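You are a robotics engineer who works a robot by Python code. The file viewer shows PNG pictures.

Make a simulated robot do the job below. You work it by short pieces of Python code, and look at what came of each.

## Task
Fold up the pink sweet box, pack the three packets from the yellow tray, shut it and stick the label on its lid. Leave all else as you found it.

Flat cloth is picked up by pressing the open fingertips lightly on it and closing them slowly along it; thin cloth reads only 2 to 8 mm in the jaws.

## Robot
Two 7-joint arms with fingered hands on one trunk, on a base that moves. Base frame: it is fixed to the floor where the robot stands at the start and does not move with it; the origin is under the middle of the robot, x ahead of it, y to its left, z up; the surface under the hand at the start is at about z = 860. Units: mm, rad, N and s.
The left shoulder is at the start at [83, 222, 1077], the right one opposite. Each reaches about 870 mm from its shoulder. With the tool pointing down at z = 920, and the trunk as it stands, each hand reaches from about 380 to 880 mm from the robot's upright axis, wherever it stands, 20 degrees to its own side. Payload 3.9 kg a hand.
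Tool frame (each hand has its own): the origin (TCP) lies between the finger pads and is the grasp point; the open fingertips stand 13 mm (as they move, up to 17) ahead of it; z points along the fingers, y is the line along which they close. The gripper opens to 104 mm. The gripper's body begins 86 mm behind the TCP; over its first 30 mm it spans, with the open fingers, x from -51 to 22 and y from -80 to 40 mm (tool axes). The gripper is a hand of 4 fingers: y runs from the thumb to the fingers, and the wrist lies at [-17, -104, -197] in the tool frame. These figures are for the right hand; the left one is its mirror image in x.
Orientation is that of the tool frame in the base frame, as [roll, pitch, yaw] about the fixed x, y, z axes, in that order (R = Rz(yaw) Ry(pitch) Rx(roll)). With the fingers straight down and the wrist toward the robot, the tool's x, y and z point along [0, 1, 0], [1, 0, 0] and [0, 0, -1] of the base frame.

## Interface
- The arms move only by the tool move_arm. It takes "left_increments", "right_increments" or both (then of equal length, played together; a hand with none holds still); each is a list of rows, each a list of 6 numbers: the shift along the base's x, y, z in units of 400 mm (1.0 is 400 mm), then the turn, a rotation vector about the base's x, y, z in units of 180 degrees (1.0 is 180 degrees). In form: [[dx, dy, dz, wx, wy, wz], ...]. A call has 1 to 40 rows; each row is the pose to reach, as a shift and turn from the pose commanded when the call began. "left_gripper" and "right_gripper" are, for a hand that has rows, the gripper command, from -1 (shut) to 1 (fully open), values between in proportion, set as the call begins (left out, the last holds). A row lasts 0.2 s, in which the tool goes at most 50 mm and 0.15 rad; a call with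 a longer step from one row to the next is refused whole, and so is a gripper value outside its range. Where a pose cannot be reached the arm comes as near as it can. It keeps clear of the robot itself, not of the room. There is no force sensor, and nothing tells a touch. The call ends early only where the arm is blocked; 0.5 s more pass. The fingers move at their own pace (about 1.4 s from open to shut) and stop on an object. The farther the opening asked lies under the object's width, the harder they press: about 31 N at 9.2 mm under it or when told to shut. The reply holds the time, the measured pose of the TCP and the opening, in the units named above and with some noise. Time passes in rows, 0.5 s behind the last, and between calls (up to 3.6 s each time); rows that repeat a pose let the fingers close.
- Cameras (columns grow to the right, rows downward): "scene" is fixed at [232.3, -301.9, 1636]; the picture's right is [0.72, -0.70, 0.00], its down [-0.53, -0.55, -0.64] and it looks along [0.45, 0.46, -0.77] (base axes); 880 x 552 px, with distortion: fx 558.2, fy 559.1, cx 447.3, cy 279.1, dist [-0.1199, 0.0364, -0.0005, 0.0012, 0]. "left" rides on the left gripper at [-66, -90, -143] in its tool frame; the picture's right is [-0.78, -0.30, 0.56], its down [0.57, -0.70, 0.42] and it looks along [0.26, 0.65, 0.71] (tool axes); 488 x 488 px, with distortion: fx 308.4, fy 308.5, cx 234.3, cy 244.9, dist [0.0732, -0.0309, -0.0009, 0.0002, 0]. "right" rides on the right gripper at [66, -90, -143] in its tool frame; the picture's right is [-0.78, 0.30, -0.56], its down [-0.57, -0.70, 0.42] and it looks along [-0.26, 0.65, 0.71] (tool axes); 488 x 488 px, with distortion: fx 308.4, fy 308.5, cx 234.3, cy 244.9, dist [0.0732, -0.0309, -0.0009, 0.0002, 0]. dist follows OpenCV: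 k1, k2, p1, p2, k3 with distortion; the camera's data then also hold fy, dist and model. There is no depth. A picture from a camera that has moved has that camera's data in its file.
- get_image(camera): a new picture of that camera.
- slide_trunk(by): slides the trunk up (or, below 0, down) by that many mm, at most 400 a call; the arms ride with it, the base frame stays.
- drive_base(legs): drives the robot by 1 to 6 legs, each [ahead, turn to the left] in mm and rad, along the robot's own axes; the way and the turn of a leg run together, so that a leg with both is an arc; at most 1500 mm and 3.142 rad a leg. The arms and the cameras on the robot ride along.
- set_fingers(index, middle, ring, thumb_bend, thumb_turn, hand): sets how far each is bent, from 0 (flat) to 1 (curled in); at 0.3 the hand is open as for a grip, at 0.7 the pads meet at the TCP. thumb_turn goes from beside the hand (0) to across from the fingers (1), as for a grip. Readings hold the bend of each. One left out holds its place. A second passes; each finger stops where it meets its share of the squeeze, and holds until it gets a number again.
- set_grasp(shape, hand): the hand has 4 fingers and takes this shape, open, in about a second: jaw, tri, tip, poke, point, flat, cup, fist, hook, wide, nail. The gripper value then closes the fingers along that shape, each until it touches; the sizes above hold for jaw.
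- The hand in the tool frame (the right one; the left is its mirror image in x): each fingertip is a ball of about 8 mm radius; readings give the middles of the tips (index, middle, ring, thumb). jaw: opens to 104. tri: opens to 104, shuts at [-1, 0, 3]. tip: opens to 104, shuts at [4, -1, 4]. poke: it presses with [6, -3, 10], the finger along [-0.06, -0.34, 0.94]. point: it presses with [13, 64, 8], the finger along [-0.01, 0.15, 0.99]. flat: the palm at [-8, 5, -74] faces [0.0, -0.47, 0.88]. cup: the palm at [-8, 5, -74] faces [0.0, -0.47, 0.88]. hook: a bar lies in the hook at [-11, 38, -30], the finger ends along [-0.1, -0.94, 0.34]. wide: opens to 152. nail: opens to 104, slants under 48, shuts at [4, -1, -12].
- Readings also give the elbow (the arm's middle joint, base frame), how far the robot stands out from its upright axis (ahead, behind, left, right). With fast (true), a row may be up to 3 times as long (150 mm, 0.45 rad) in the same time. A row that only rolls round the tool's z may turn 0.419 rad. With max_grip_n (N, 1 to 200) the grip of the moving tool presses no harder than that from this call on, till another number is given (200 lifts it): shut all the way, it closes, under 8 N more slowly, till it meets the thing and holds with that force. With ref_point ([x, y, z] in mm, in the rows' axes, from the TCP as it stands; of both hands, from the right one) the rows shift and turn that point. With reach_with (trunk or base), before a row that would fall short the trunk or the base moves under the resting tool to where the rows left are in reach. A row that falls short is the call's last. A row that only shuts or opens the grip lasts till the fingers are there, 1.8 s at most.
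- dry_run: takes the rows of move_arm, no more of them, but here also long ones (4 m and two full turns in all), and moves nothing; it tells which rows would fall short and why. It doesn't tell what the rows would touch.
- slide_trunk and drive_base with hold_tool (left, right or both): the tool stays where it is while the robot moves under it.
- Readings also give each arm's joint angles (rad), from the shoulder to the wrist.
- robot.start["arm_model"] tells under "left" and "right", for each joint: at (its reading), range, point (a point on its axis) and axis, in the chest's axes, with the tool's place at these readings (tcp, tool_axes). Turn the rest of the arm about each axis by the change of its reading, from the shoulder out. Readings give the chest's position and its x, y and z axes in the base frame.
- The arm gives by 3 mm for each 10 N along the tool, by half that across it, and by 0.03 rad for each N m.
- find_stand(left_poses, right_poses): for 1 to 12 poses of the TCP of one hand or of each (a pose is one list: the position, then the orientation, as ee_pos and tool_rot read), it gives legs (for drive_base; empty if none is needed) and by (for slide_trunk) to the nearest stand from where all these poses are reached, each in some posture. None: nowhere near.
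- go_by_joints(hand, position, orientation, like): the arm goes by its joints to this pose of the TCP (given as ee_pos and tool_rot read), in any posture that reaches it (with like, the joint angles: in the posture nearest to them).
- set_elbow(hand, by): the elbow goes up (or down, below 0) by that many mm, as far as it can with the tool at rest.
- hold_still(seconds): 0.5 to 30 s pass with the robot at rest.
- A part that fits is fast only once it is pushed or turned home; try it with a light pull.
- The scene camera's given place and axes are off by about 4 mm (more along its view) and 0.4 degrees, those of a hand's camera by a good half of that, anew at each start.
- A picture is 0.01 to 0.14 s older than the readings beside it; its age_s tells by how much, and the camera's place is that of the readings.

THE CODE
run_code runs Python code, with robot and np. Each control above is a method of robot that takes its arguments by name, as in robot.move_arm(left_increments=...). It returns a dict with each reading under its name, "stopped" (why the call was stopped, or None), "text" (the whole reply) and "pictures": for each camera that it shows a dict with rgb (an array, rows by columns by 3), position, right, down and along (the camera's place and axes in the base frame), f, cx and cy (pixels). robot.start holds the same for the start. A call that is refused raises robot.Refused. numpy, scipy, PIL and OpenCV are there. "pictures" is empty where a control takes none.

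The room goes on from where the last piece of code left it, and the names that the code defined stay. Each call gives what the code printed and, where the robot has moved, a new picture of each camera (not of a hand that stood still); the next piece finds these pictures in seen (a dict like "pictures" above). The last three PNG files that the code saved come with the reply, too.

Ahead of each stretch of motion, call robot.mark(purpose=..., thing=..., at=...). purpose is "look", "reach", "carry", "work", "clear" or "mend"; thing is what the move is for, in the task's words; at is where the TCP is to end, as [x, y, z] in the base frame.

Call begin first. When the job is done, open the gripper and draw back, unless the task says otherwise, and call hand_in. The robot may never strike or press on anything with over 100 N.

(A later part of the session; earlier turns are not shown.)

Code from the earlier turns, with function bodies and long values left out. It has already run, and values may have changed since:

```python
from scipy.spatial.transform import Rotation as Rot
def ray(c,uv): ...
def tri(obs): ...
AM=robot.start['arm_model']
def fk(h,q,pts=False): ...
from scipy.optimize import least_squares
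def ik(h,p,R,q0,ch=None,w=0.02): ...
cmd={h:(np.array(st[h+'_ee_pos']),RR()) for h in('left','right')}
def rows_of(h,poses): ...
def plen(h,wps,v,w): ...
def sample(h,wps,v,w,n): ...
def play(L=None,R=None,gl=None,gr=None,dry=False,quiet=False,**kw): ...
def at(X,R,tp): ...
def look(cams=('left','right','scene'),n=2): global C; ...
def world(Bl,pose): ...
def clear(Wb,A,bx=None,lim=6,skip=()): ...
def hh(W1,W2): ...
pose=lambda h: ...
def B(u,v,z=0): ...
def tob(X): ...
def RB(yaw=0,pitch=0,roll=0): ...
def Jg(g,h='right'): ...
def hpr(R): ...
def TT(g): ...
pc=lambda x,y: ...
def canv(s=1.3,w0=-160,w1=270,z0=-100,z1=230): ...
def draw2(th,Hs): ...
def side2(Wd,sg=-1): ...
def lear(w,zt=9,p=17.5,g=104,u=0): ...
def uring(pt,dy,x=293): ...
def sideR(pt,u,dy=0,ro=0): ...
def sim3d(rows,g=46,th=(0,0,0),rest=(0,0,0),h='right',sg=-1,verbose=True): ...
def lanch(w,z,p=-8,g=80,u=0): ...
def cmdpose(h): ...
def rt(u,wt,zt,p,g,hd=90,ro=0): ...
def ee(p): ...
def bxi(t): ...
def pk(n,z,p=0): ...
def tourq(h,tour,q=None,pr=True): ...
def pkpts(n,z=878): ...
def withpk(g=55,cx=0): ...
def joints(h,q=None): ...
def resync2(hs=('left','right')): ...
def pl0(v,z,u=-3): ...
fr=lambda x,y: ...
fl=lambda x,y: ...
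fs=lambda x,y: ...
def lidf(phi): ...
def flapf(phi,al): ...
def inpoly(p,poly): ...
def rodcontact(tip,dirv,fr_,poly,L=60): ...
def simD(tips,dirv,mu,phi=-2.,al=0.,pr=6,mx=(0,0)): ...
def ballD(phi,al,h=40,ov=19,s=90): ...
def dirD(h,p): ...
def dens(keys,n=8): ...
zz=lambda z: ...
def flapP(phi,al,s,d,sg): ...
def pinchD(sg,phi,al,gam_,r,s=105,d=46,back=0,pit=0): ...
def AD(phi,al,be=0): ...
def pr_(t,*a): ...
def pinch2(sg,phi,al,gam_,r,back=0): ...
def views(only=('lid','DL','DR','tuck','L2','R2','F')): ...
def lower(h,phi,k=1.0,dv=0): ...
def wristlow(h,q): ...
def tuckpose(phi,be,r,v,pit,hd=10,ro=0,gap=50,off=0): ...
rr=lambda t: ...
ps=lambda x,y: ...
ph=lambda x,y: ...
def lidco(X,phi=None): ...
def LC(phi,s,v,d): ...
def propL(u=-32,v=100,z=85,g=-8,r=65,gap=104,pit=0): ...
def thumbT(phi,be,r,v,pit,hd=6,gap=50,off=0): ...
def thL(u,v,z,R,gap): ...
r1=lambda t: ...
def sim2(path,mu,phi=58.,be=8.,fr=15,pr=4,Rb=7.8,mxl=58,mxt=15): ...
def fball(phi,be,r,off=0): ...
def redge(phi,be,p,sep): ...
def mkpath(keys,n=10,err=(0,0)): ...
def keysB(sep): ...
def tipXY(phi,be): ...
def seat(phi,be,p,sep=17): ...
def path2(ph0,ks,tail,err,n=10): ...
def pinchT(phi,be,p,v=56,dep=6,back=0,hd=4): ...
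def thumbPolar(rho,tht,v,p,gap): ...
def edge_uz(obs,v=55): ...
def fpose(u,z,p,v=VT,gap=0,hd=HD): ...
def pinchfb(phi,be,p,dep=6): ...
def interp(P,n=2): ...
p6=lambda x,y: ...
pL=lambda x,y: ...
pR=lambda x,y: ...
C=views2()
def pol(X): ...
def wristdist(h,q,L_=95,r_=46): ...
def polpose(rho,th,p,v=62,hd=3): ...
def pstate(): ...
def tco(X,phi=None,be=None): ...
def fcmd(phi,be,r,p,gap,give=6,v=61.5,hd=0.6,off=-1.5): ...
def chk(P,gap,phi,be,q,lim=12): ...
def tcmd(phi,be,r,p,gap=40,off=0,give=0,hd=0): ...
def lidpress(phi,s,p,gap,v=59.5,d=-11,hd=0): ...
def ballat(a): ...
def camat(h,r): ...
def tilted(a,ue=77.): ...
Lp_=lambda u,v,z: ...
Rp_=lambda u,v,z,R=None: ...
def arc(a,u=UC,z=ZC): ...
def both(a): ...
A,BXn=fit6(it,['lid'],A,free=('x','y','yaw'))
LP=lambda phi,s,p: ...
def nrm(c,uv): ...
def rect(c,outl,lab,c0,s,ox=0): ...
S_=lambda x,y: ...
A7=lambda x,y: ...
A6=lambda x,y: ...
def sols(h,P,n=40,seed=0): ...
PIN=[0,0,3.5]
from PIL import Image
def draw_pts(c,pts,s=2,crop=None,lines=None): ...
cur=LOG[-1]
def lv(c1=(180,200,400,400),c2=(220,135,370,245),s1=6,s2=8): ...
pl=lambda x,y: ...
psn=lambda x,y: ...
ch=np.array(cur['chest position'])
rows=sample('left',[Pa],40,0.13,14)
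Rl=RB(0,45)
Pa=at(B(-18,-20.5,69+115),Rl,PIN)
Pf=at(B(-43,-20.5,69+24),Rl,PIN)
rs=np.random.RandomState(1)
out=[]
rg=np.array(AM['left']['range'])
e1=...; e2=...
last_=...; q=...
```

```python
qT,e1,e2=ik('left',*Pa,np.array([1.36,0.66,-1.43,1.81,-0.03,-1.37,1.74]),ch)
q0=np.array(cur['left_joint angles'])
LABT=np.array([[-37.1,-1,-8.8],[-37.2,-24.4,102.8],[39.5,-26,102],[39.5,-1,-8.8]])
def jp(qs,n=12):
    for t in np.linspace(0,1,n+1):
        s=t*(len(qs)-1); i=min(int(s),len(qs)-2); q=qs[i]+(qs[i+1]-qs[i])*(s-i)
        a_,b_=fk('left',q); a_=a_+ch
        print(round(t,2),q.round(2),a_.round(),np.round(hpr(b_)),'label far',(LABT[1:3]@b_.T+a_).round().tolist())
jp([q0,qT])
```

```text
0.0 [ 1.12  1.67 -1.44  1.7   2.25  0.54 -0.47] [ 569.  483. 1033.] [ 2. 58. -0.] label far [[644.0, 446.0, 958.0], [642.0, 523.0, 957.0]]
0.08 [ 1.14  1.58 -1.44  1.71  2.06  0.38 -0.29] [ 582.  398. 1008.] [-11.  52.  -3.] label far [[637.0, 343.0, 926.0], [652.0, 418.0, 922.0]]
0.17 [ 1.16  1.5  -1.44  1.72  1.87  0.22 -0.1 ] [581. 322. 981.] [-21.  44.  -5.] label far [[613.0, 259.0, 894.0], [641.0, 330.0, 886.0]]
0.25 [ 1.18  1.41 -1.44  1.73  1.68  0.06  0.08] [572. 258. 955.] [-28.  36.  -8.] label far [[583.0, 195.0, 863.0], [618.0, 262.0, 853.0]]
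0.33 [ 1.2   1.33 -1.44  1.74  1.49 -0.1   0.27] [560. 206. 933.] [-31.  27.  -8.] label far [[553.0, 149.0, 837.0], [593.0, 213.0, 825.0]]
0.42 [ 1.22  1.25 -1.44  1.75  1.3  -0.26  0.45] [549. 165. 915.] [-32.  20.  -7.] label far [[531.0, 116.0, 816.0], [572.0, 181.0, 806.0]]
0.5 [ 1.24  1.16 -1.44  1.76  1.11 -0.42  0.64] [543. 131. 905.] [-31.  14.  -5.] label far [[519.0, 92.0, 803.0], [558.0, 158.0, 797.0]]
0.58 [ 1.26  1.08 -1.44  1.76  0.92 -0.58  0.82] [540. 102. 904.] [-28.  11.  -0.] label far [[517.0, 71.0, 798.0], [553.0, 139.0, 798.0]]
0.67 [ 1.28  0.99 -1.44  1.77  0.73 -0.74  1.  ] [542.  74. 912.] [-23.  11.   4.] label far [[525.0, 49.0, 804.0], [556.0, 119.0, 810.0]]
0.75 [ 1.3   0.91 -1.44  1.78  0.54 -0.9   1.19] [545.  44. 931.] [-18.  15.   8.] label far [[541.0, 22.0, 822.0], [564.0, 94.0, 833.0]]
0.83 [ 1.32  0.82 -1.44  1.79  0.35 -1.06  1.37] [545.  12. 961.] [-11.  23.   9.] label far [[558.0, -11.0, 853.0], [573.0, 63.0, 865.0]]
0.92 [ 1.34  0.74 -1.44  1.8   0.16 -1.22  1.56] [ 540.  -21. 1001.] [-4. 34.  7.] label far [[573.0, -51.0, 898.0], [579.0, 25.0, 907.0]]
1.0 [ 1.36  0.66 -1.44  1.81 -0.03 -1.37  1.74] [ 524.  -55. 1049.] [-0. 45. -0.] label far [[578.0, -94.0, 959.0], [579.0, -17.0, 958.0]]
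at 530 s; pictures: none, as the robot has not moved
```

```python
def design(qa,qb,pa,pb,arch=45,n=60,wfun=None,xb=0):
    out=[];q=qa.copy()
    for t in np.linspace(0,1,n+1):
        p=pa+(pb-pa)*t+np.array([xb,0,arch])*np.sin(np.pi*t)
        qn=qa+(qb-qa)*t
        if wfun is not None: qn[4:]=wfun(t)
        def f(x):
            a_,b_=fk('left',np.r_[x,qn[4:]]); return np.r_[(a_+ch-p)/100,0.02*(x-qn[:4])]
        x=least_squares(f,qn[:4]).x; q=np.r_[x,qn[4:]]; a_,b_=fk('left',q); out.append((a_+ch,b_,q))
    return out
pa=cmd['left'][0]; 
qa,_,_=ik('left',*cmd['left'],q0,ch)
pth=design(qa,qT,pa,Pa[0])
for p,Rm,q in pth[::5]:
    print(q.round(2),p.round(),np.round(hpr(Rm)),'label far',(LABT[1:3]@Rm.T+p).round().tolist(),joints('left',q)[1][3].round())
wps=[(p,Rm) for p,Rm,q in pth[1:-1]]+[Pa]
n=int(np.ceil(plen('left',wps,42,0.13)[2][-1])); rowsC=sample('left',wps,42,0.13,n); print(n)
play(L=rowsC,dry=True)
```

```text
[ 1.12  1.66 -1.44  1.7   2.25  0.53 -0.47] [ 571.  481. 1032.] [ 2. 58.  0.] label far [[645.0, 444.0, 957.0], [644.0, 521.0, 956.0]] [  32.  494. 1199.]
[ 1.15  1.69 -1.43  1.75  2.06  0.37 -0.29] [ 567.  437. 1045.] [-8. 54. -0.] label far [[628.0, 388.0, 965.0], [639.0, 464.0, 963.0]] [  26.  494. 1206.]
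[ 1.19  1.7  -1.41  1.79  1.87  0.22 -0.1 ] [ 563.  392. 1057.] [-16.  48.  -1.] label far [[609.0, 337.0, 971.0], [631.0, 411.0, 969.0]] [  26.  493. 1211.]
[ 1.24  1.68 -1.38  1.83  1.68  0.06  0.08] [ 559.  347. 1068.] [-21.  42.  -0.] label far [[592.0, 292.0, 976.0], [620.0, 364.0, 975.0]] [  31.  491. 1214.]
[ 1.28  1.64 -1.35  1.87  1.49 -0.1   0.27] [ 555.  303. 1076.] [-25.  36.   0.] label far [[576.0, 251.0, 979.0], [609.0, 321.0, 979.0]] [  43.  487. 1215.]
[ 1.32  1.58 -1.33  1.91  1.3  -0.26  0.45] [ 552.  258. 1082.] [-26.  31.   2.] label far [[564.0, 213.0, 981.0], [599.0, 281.0, 983.0]] [  59.  481. 1215.]
[ 1.36  1.51 -1.32  1.94  1.11 -0.42  0.64] [ 548.  213. 1085.] [-26.  27.   4.] label far [[556.0, 175.0, 980.0], [590.0, 244.0, 986.0]] [  80.  472. 1213.]
[ 1.38  1.41 -1.31  1.98  0.92 -0.58  0.82] [ 544.  168. 1085.] [-24.  25.   7.] label far [[552.0, 137.0, 978.0], [584.0, 206.0, 987.0]] [ 105.  459. 1208.]
[ 1.4   1.3  -1.31  2.    0.73 -0.74  1.  ] [ 540.  124. 1082.] [-21.  25.   9.] label far [[552.0, 96.0, 974.0], [579.0, 166.0, 986.0]] [ 132.  441. 1200.]
[ 1.4   1.16 -1.33  2.    0.54 -0.9   1.19] [ 536.   79. 1076.] [-16.  28.   9.] label far [[554.0, 52.0, 969.0], [576.0, 124.0, 982.0]] [ 159.  418. 1188.]
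[ 1.39  1.02 -1.35  1.98  0.35 -1.06  1.37] [ 532.   34. 1069.] [-11.  32.   8.] label far [[560.0, 5.0, 964.0], [575.0, 79.0, 975.0]] [ 186.  389. 1171.]
[ 1.37  0.85 -1.39  1.92  0.16 -1.22  1.56] [ 528.  -11. 1059.] [-6. 38.  5.] label far [[568.0, -44.0, 960.0], [576.0, 32.0, 967.0]] [ 210.  351. 1149.]
[ 1.36  0.66 -1.44  1.81 -0.03 -1.37  1.74] [ 524.  -55. 1049.] [-0. 45.  0.] label far [[578.0, -94.0, 959.0], [579.0, -17.0, 958.0]] [ 227.  304. 1123.]
14
left hand would fall short: row 8, 9, 10, 11, 12, 13, 14 (row 8: joint 3, 5 at its end (1 is at the shoulder); short by 37.0 mm and 0.07 rad; another posture of the arm reaches the last pose; with reach_with the robot looks for a place from which the rows are in reach)
at 530 s; pictures: scene
```

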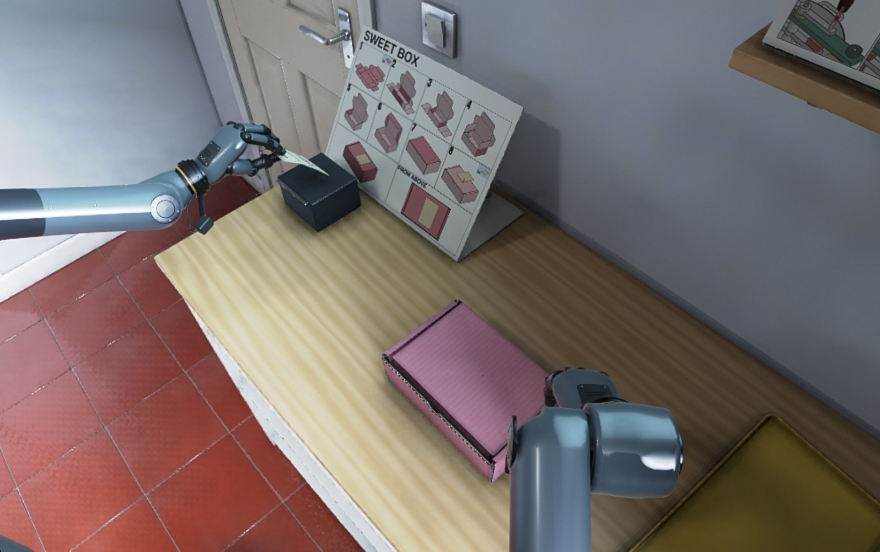

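```python
def trial(t1,q5m,q6m,arch=55,v=42,w=0.13,xb=0):
    q7m=qa[6]+(qa[4]-q5m)
    wf=lambda t:np.array([np.interp(t,[0,t1,1],[qa[4],q5m,qT[4]]),np.interp(t,[0,t1,1],[qa[5],q6m,qT[5]]),np.interp(t,[0,t1,1],[qa[6],q7m,qT[6]])])
    pth=design(qa,qT,pa,Pa[0],arch=arch,n=40,wfun=wf,xb=xb)
    wps=[(p,Rm) for p,Rm,q in pth[1:-1]]+[Pa]
    n=int(np.ceil(plen('left',wps,v,w)[2][-1])); rows=sample('left',wps,v,w,n)
    t=robot.dry_run(left_increments=[[float(x) for x in r_] for r_ in rows_of('left',rows)])['text']
    print(t1,q5m,q6m,n,'minpitch',min(hpr(r_[1])[1] for r_ in rows).round(),'minhead',min(hpr(r_[1])[0] for r_ in rows).round(),t.split('\n')[0][:150])
    return rows,'every row is in reach' in t
res={}
for t1,q5m,q6m in[(.35,2.2,-.3),(.35,1.9,-.3),(.35,1.6,-.3),(.35,2.2,-.6),(.35,1.9,-.6),(.35,1.6,-.6),(.5,2.0,-.5),(.25,2.1,-.4)]:
    res[(t1,q5m,q6m)]=trial(t1,q5m,q6m)
```

```text
0.35 2.2 -0.3 16 minpitch 16.0 minhead -34.0 every row is in reach
0.35 1.9 -0.3 15 minpitch 19.0 minhead -30.0 every row is in reach
0.35 1.6 -0.3 15 minpitch 22.0 minhead -26.0 every row is in reach
0.35 2.2 -0.6 17 minpitch 10.0 minhead -35.0 every row is in reach
0.35 1.9 -0.6 16 minpitch 13.0 minhead -30.0 every row is in reach
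0.35 1.6 -0.6 16 minpitch 16.0 minhead -24.0 every row is in reach
0.5 2.0 -0.5 16 minpitch 14.0 minhead -39.0 every row is in reach
0.25 2.1 -0.4 16 minpitch 15.0 minhead -29.0 every row is in reach
at 530 s; pictures: scene
```

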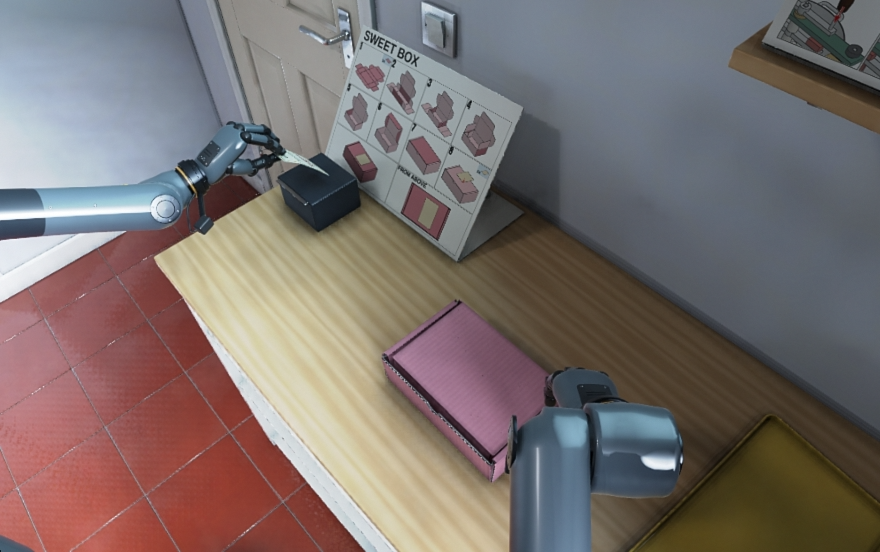

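```python
rowsC,ok=trial(.35,1.9,-.3,arch=60,v=38,w=0.12)
WR=world(Jg(70,'right'),pose('right'))
prev=cmd['left']
for p,Rm in rowsC:
    print(p.round(),np.round(hpr(Rm)),'far',(LABT[1:3]@Rm.T+p).round().tolist(),hh(world(Jg(0,'left'),(p,Rm)),WR),round(np.linalg.norm(p-prev[0]),1),round(np.linalg.norm(Rot.from_matrix(Rm@prev[1].T).as_rotvec()),3)); prev=(p,Rm)
play(L=rowsC+interp([Pa,Pf],4),dry=True)
```

```text
0.35 1.9 -0.3 16 minpitch 19.0 minhead -30.0 every row is in reach
[ 568.  452. 1043.] [-4. 54. -0.] far [[634.0, 408.0, 963.0], [640.0, 484.0, 963.0]] ('cam', 'index1', 553.8) 31.5 0.12
[ 566.  421. 1054.] [-10.  51.  -0.] far [[621.0, 372.0, 970.0], [635.0, 447.0, 970.0]] ('cam', 'index1', 544.5) 32.9 0.12
[ 563.  389. 1066.] [-15.  46.  -0.] far [[607.0, 337.0, 977.0], [628.0, 411.0, 976.0]] ('index2', 'index1', 522.5) 34.1 0.12
[ 560.  356. 1076.] [-20.  42.   0.] far [[593.0, 303.0, 983.0], [620.0, 375.0, 983.0]] ('index2', 'index1', 489.1) 35.0 0.12
[ 557.  322. 1085.] [-25.  37.   0.] far [[578.0, 270.0, 988.0], [611.0, 340.0, 988.0]] ('index2', 'index1', 454.7) 35.7 0.12
[ 554.  286. 1093.] [-29.  31.   1.] far [[564.0, 239.0, 991.0], [601.0, 306.0, 993.0]] ('index2', 'index1', 419.0) 36.4 0.115
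[ 551.  249. 1098.] [-30.  26.   2.] far [[554.0, 208.0, 993.0], [593.0, 274.0, 997.0]] ('index2', 'index1', 381.4) 37.9 0.091
[ 547.  211. 1100.] [-30.  22.   5.] far [[547.0, 178.0, 993.0], [585.0, 244.0, 1000.0]] ('index2', 'index1', 343.5) 37.9 0.081
[ 544.  173. 1100.] [-28.  20.   7.] far [[543.0, 147.0, 991.0], [579.0, 214.0, 1001.0]] ('index1', 'index0', 305.3) 37.9 0.073
[ 541.  136. 1097.] [-25.  19.  10.] far [[542.0, 114.0, 987.0], [575.0, 182.0, 1000.0]] ('index1', 'index0', 266.1) 37.9 0.072
[ 538.   98. 1091.] [-21.  21.  12.] far [[545.0, 79.0, 981.0], [572.0, 149.0, 997.0]] ('index1', 'index0', 228.0) 37.9 0.08
[ 534.   62. 1083.] [-16.  25.  12.] far [[550.0, 41.0, 974.0], [571.0, 113.0, 990.0]] ('index1', 'index0', 191.3) 37.9 0.098
[ 531.   26. 1074.] [-11.  30.  10.] far [[557.0, 2.0, 967.0], [571.0, 76.0, 981.0]] ('cam', 'cam', 154.6) 36.9 0.117
[ 529.   -4. 1065.] [-6. 35.  8.] far [[564.0, -34.0, 963.0], [573.0, 42.0, 972.0]] ('cam', 'cam', 124.7) 31.7 0.12
[ 526.  -31. 1057.] [-3. 40.  4.] far [[571.0, -65.0, 960.0], [575.0, 11.0, 965.0]] ('index2', 'index0', 103.3) 28.1 0.12
[ 524.  -55. 1049.] [-0. 45.  0.] far [[578.0, -94.0, 959.0], [579.0, -17.0, 958.0]] ('index2', 'index1', 80.4) 25.5 0.12
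every row is in reach
at 530 s; pictures: scene
```

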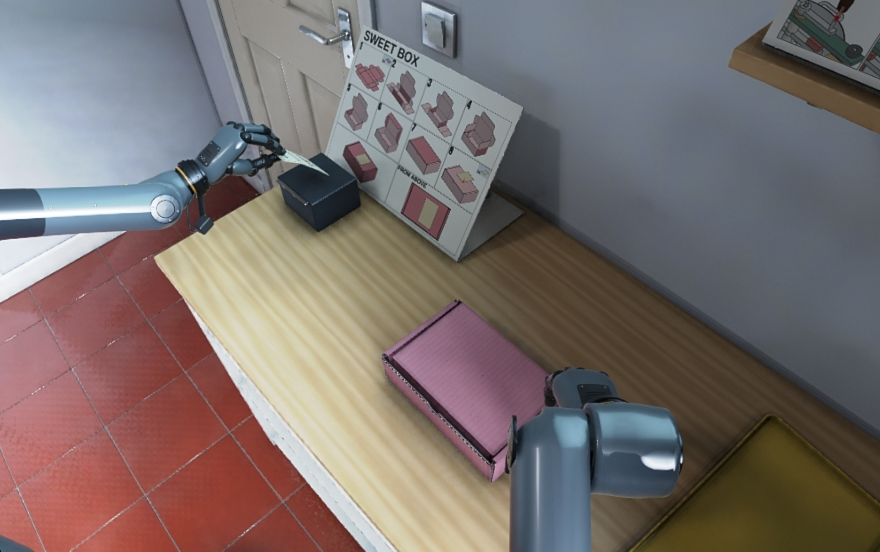

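```python
from scipy.optimize import minimize, brentq
LF=102.8; NS=16
def elast(th0,k,h=None):
    ds=LF/NS
    def shape(th): 
        x=np.r_[0,np.cumsum(ds*np.cos(th))]; z=np.r_[0,np.cumsum(-ds*np.sin(th))]; return x,z
    def E(th):
        x,z=shape(th); d=np.diff(np.r_[th0,th]); w=np.r_[2,np.ones(NS-1)]
        return (w*d**2).sum()/(2*ds/LF)+k*np.mean((z[1:]+z[:-1])/2)/LF
    cons=[] if h is None else [dict(type='ineq',fun=lambda th:(shape(th)[1][1:]+h)/LF)]
    ini=np.full(NS,th0) if h is None else np.linspace(th0,0,NS)*min(1,h/(LF*th0/2))
    s=minimize(E,ini,method='SLSQP',constraints=cons,options=dict(maxiter=400,ftol=1e-10)); x,z=shape(s.x); return x,z,s.x
def chord(k):
    x,z,_=elast(np.radians(32),k); return np.degrees(np.arctan2(-z[-1],x[-1]))-44.9
kk=brentq(chord,.1,10); print('k',kk)
PIT=48; th0=np.radians(90-PIT)
x,z,t=elast(th0,kk); print('free',x[-1],z[-1],np.degrees(t[-1])); XF,ZF=x[-1],-z[-1]
ARC=[]
for h in (80,72,64,56,48,40,34,30,26,22):
    x,z,t=elast(th0,kk,h); ARC.append((h,x[-1])); print(h,round(x[-1],1),'tip slope',np.degrees(t[-1]).round(1),'flat',(z+h<0.3).sum())
```

```text
k 2.552755483080295
free 61.766031469288286 -81.86086980240117 56.44858700349319
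80 64.3 tip slope 53.8 flat 1
72 73.4 tip slope 43.5 flat 1
64 80.3 tip slope 34.4 flat 1
56 85.7 tip slope 26.1 flat 1
48 89.9 tip slope 18.3 flat 1
40 93.1 tip slope 11.0 flat 1
34 94.9 tip slope 5.6 flat 1
30 95.8 tip slope 2.1 flat 2
26 96.7 tip slope 0.0 flat 4
22 97.7 tip slope -0.0 flat 6
at 530 s; pictures: none, as the robot has not moved
```

```python
Rl=RB(0,PIT); Pa=at(B(57-XF,-21.5,71+ZF+18),Rl,PIN)
qT,e1,e2=ik('left',*Pa,qT,ch); print(qT.round(2),Pa[0])
rowsC,ok=trial(.35,1.9,-.3,arch=62,v=38,w=0.12)
print(min((LABT[1:3]@Rm.T+p)[:,2].min() for p,Rm in rowsC),[ (LABT[1:3]@Rm.T+p)[:,2].min().round() for p,Rm in rowsC])
assert ok
robot.mark(purpose='carry',thing='label',at=[float(v) for v in Pa[0]])
play(L=rowsC)
look(n=4)
TG=[B(57,17.7,71),B(57,-58.3,71),B(-57,-58.3,68),B(-57,17.7,68),B(57,17.7,71)]
def tv():
    LID=[B(76,103,71),B(76,-103,71),B(-72,-103,68),B(-72,103,68),B(76,103,71)]
    Image.fromarray(draw_pts(C['scene'],[],s=5,crop=(330,230,600,500),lines=[TG,LID])).save('s.png')
    Image.fromarray(draw_pts(C['left'],[],s=3,lines=[TG,LID])).save('a.png')
    Image.fromarray(draw_pts(C['right'],[],s=3,lines=[TG,LID])).save('b.png')
tv()
```

```text
[ 1.34  0.63 -1.47  1.74 -0.12 -1.34  1.8 ] [ 537.23980791  -56.68951232 1035.60282692]
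0.35 1.9 -0.3 17 minpitch 20.0 minhead -30.0 every row is in reach
948.0297396136414 [np.float64(962.0), np.float64(968.0), np.float64(974.0), np.float64(980.0), np.float64(985.0), np.float64(988.0), np.float64(990.0), np.float64(989.0), np.float64(987.0), np.float64(983.0), np.float64(977.0), np.float64(970.0), np.float64(963.0), np.float64(957.0), np.float64(952.0), np.float64(950.0), np.float64(948.0)]
t 533.9 stopped None chest [-138.3, 0.5, 1139.0]
left [538.4, -57.2, 1036.6] err [ 1.2 -0.5  1. ] [-0.005  0.002  0.005] gap 0.5 jaw q [1.43, 0.65, -1.57, 1.75, -0.06, -1.35, 1.88]
    tips [[-7.1, 4.9, 4.7], [11.5, 3.7, 3.8], [28.8, -0.3, 0.0], [-0.2, -7.9, 1.8]] bend [0.71, 0.71, 0.72, 0.68, 1.0]
    base [[545.0, -64.5, 1037.1], [544.0, -45.8, 1036.7], [538.9, -28.4, 1036.2], [534.4, -57.3, 1029.5]]
at 534 s; pictures: scene, left, s.png, a.png, b.png
```

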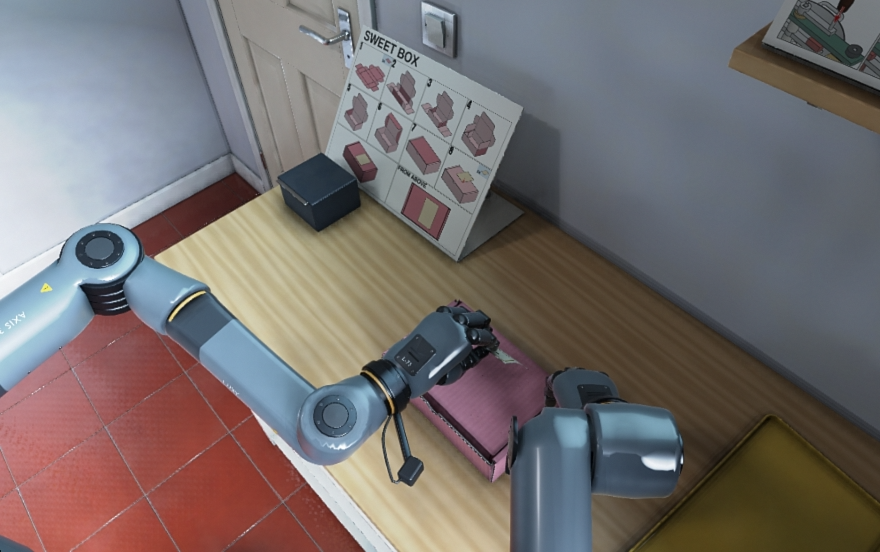

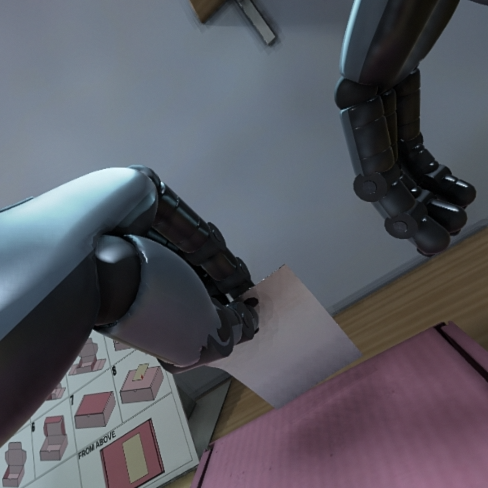

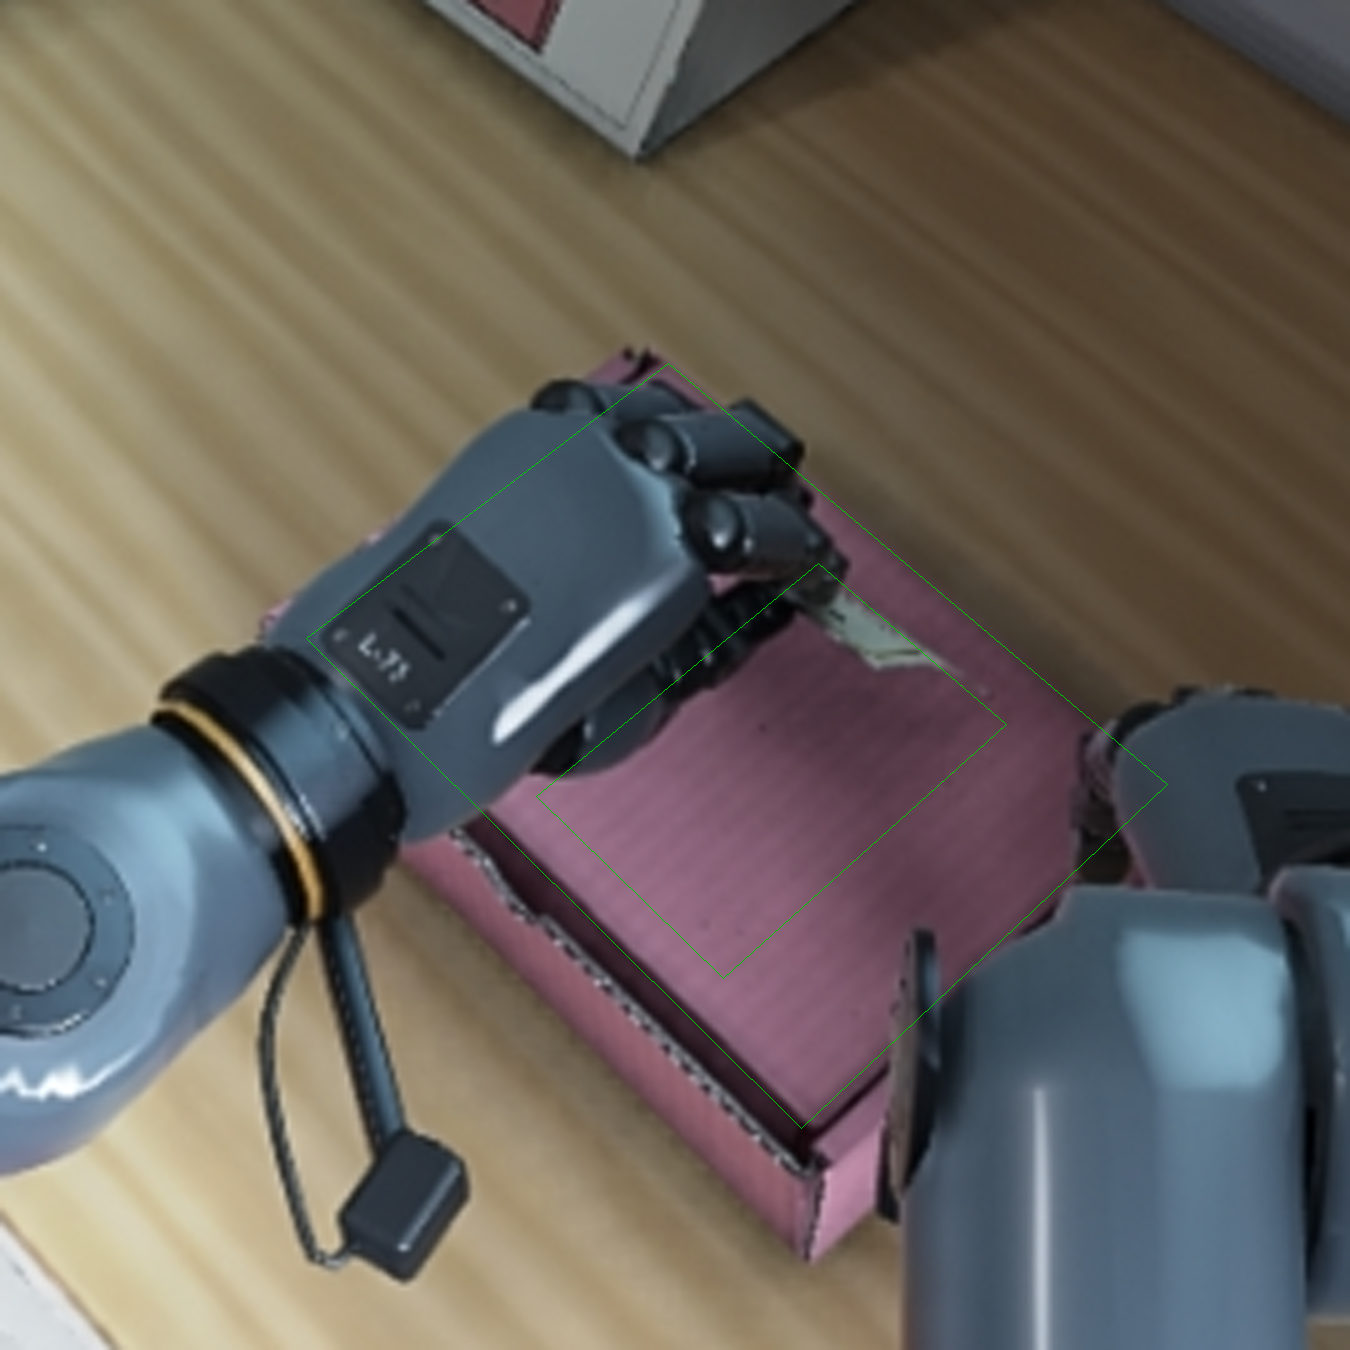

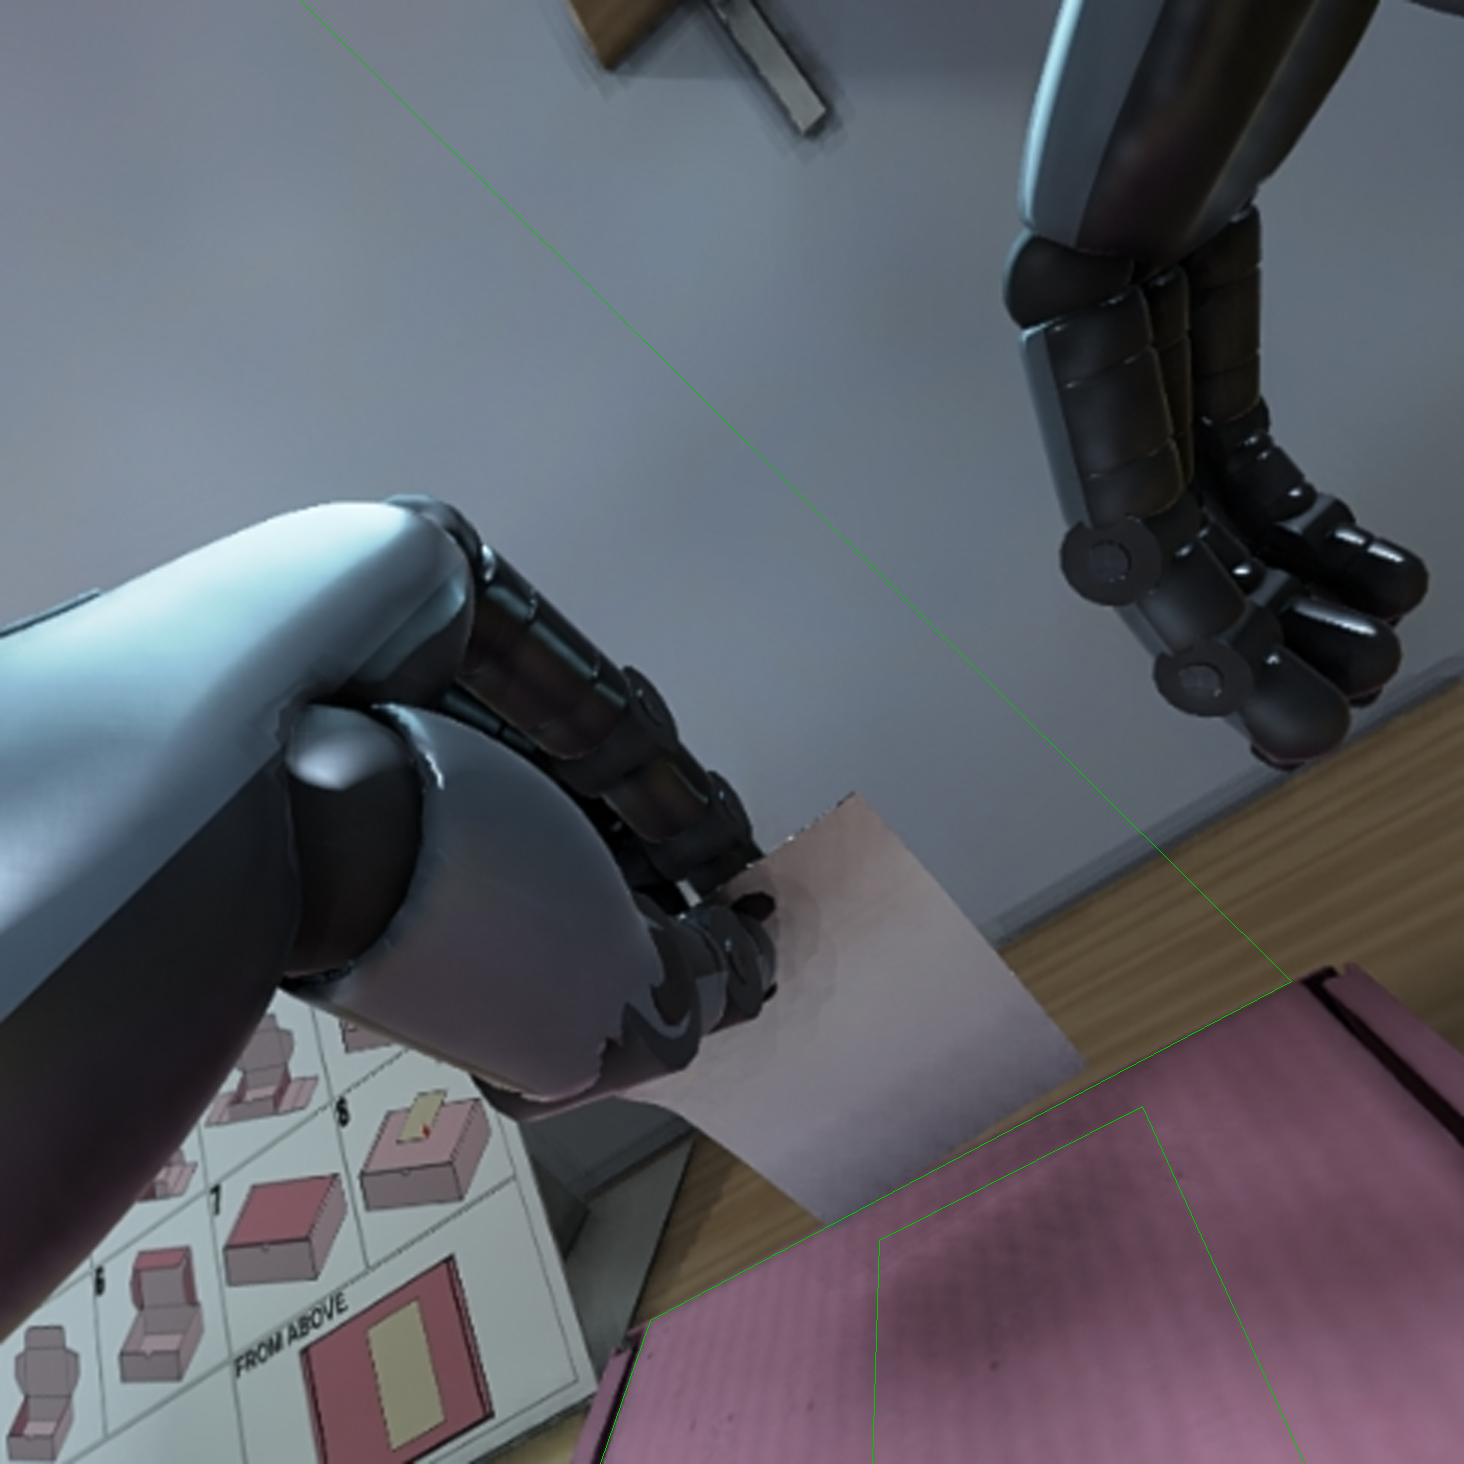

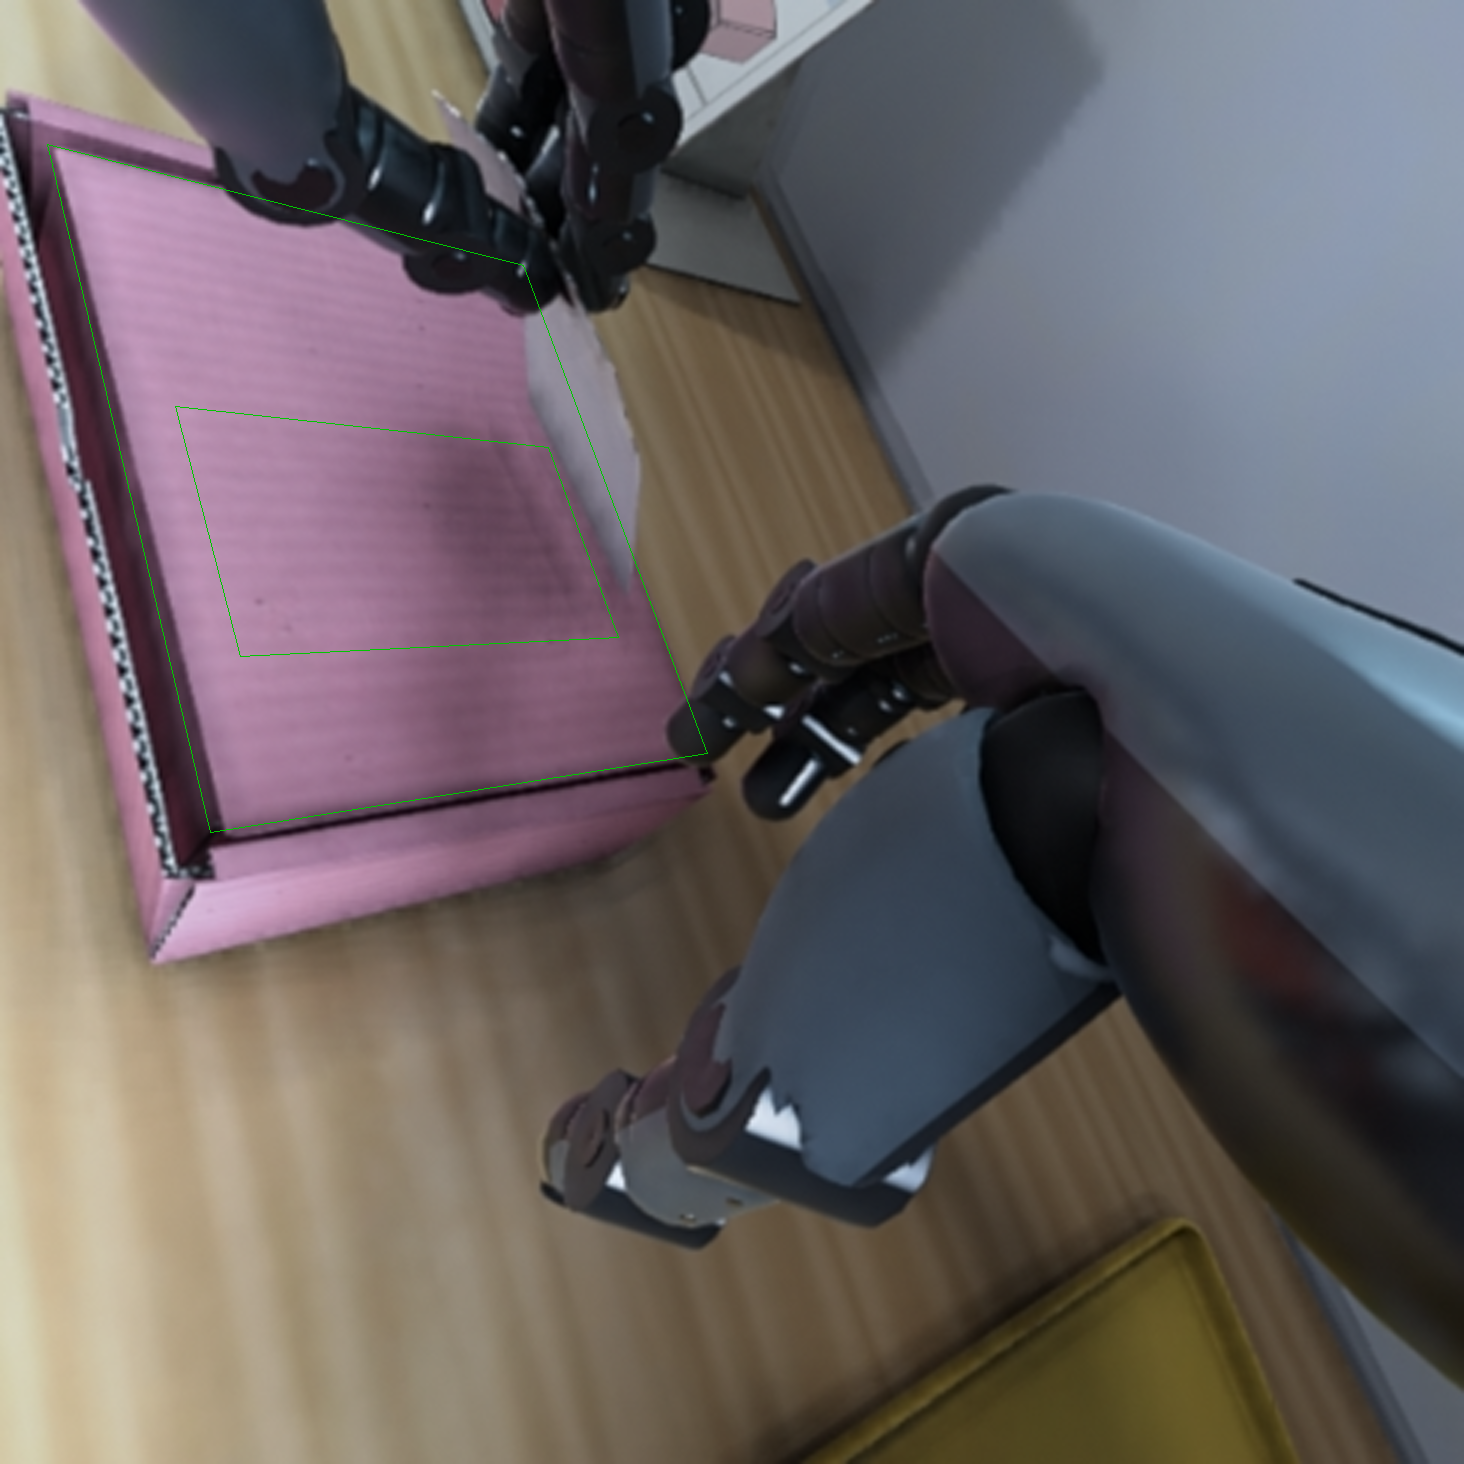

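```python
p3=lambda x,y:((x+.5)/3-.5,(y+.5)/3-.5); p5=lambda x,y:((x+.5)/5-.5+330,(y+.5)/5-.5+230)
NR_,e=tri([(C['left'],p3(855,793)),(C['right'],p3(640,460)),(C['scene'],p5(872,668))]); print('NR',tob(NR_),e)
FR_,e=tri([(C['left'],p3(1087,1069)),(C['right'],p3(631,592)),(C['scene'],p5(990,696))]); print('FR',tob(FR_),e)
FL_,e=tri([(C['left'],p3(824,1223)),(C['right'],p3(528,395))]); print('FL',tob(FL_),e)
print(np.linalg.norm(FR_-NR_),np.linalg.norm(FR_-FL_))
d=ray(C['right'],p3(435,92))[0]; o=C['right']['position']; ts=np.linspace(150,330,1801); Pp=o+ts[:,None]*d
dd=np.abs(np.linalg.norm(Pp-NR_,axis=1)-76.5); ks=[i for i in range(1,len(dd)-1) if dd[i]<dd[i-1] and dd[i]<=dd[i+1]]; print('NL',[(tob(Pp[i]),np.linalg.norm(Pp[i]-FL_).round(1)) for i in ks])
p,Rm=pose('left'); print('pinch',tob(p+Rm@PIN),hpr(Rm)); print('tool',((np.array([NR_,FR_,FL_])-p)@Rm).round(1))
a=draw_pts(C['right'],[NR_,FR_,FL_],s=8,crop=(130,20,250,220)); b=draw_pts(C['left'],[NR_,FR_,FL_],s=8,crop=(230,240,380,440))
Image.fromarray(a).save('a.png'); Image.fromarray(b).save('b.png')
```

```text
NR [[ -6.4 -62.3 175.8]] [5.4, 10.1, 5.9]
FR [[ 52.3 -53.4  88.3]] [1.1, 2.0, 1.0]
FL [[39.9 19.2 91.1]] [0.5, 0.5]
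105.76601962249461 73.77778494057974
NL [(array([[-25.6,  11.8, 177.4]]), np.float64(108.6))]
pinch [[ -3.6 -22.  171.9]] (np.float64(0.27220952116124336), np.float64(47.87593244283217), np.float64(-0.2864788975653928))
tool [[-40.3   0.8  -1.3]
 [-31.3 -24.7 101. ]
 [ 41.4 -30.5  89.9]]
at 534 s; pictures: a.png, b.png
```

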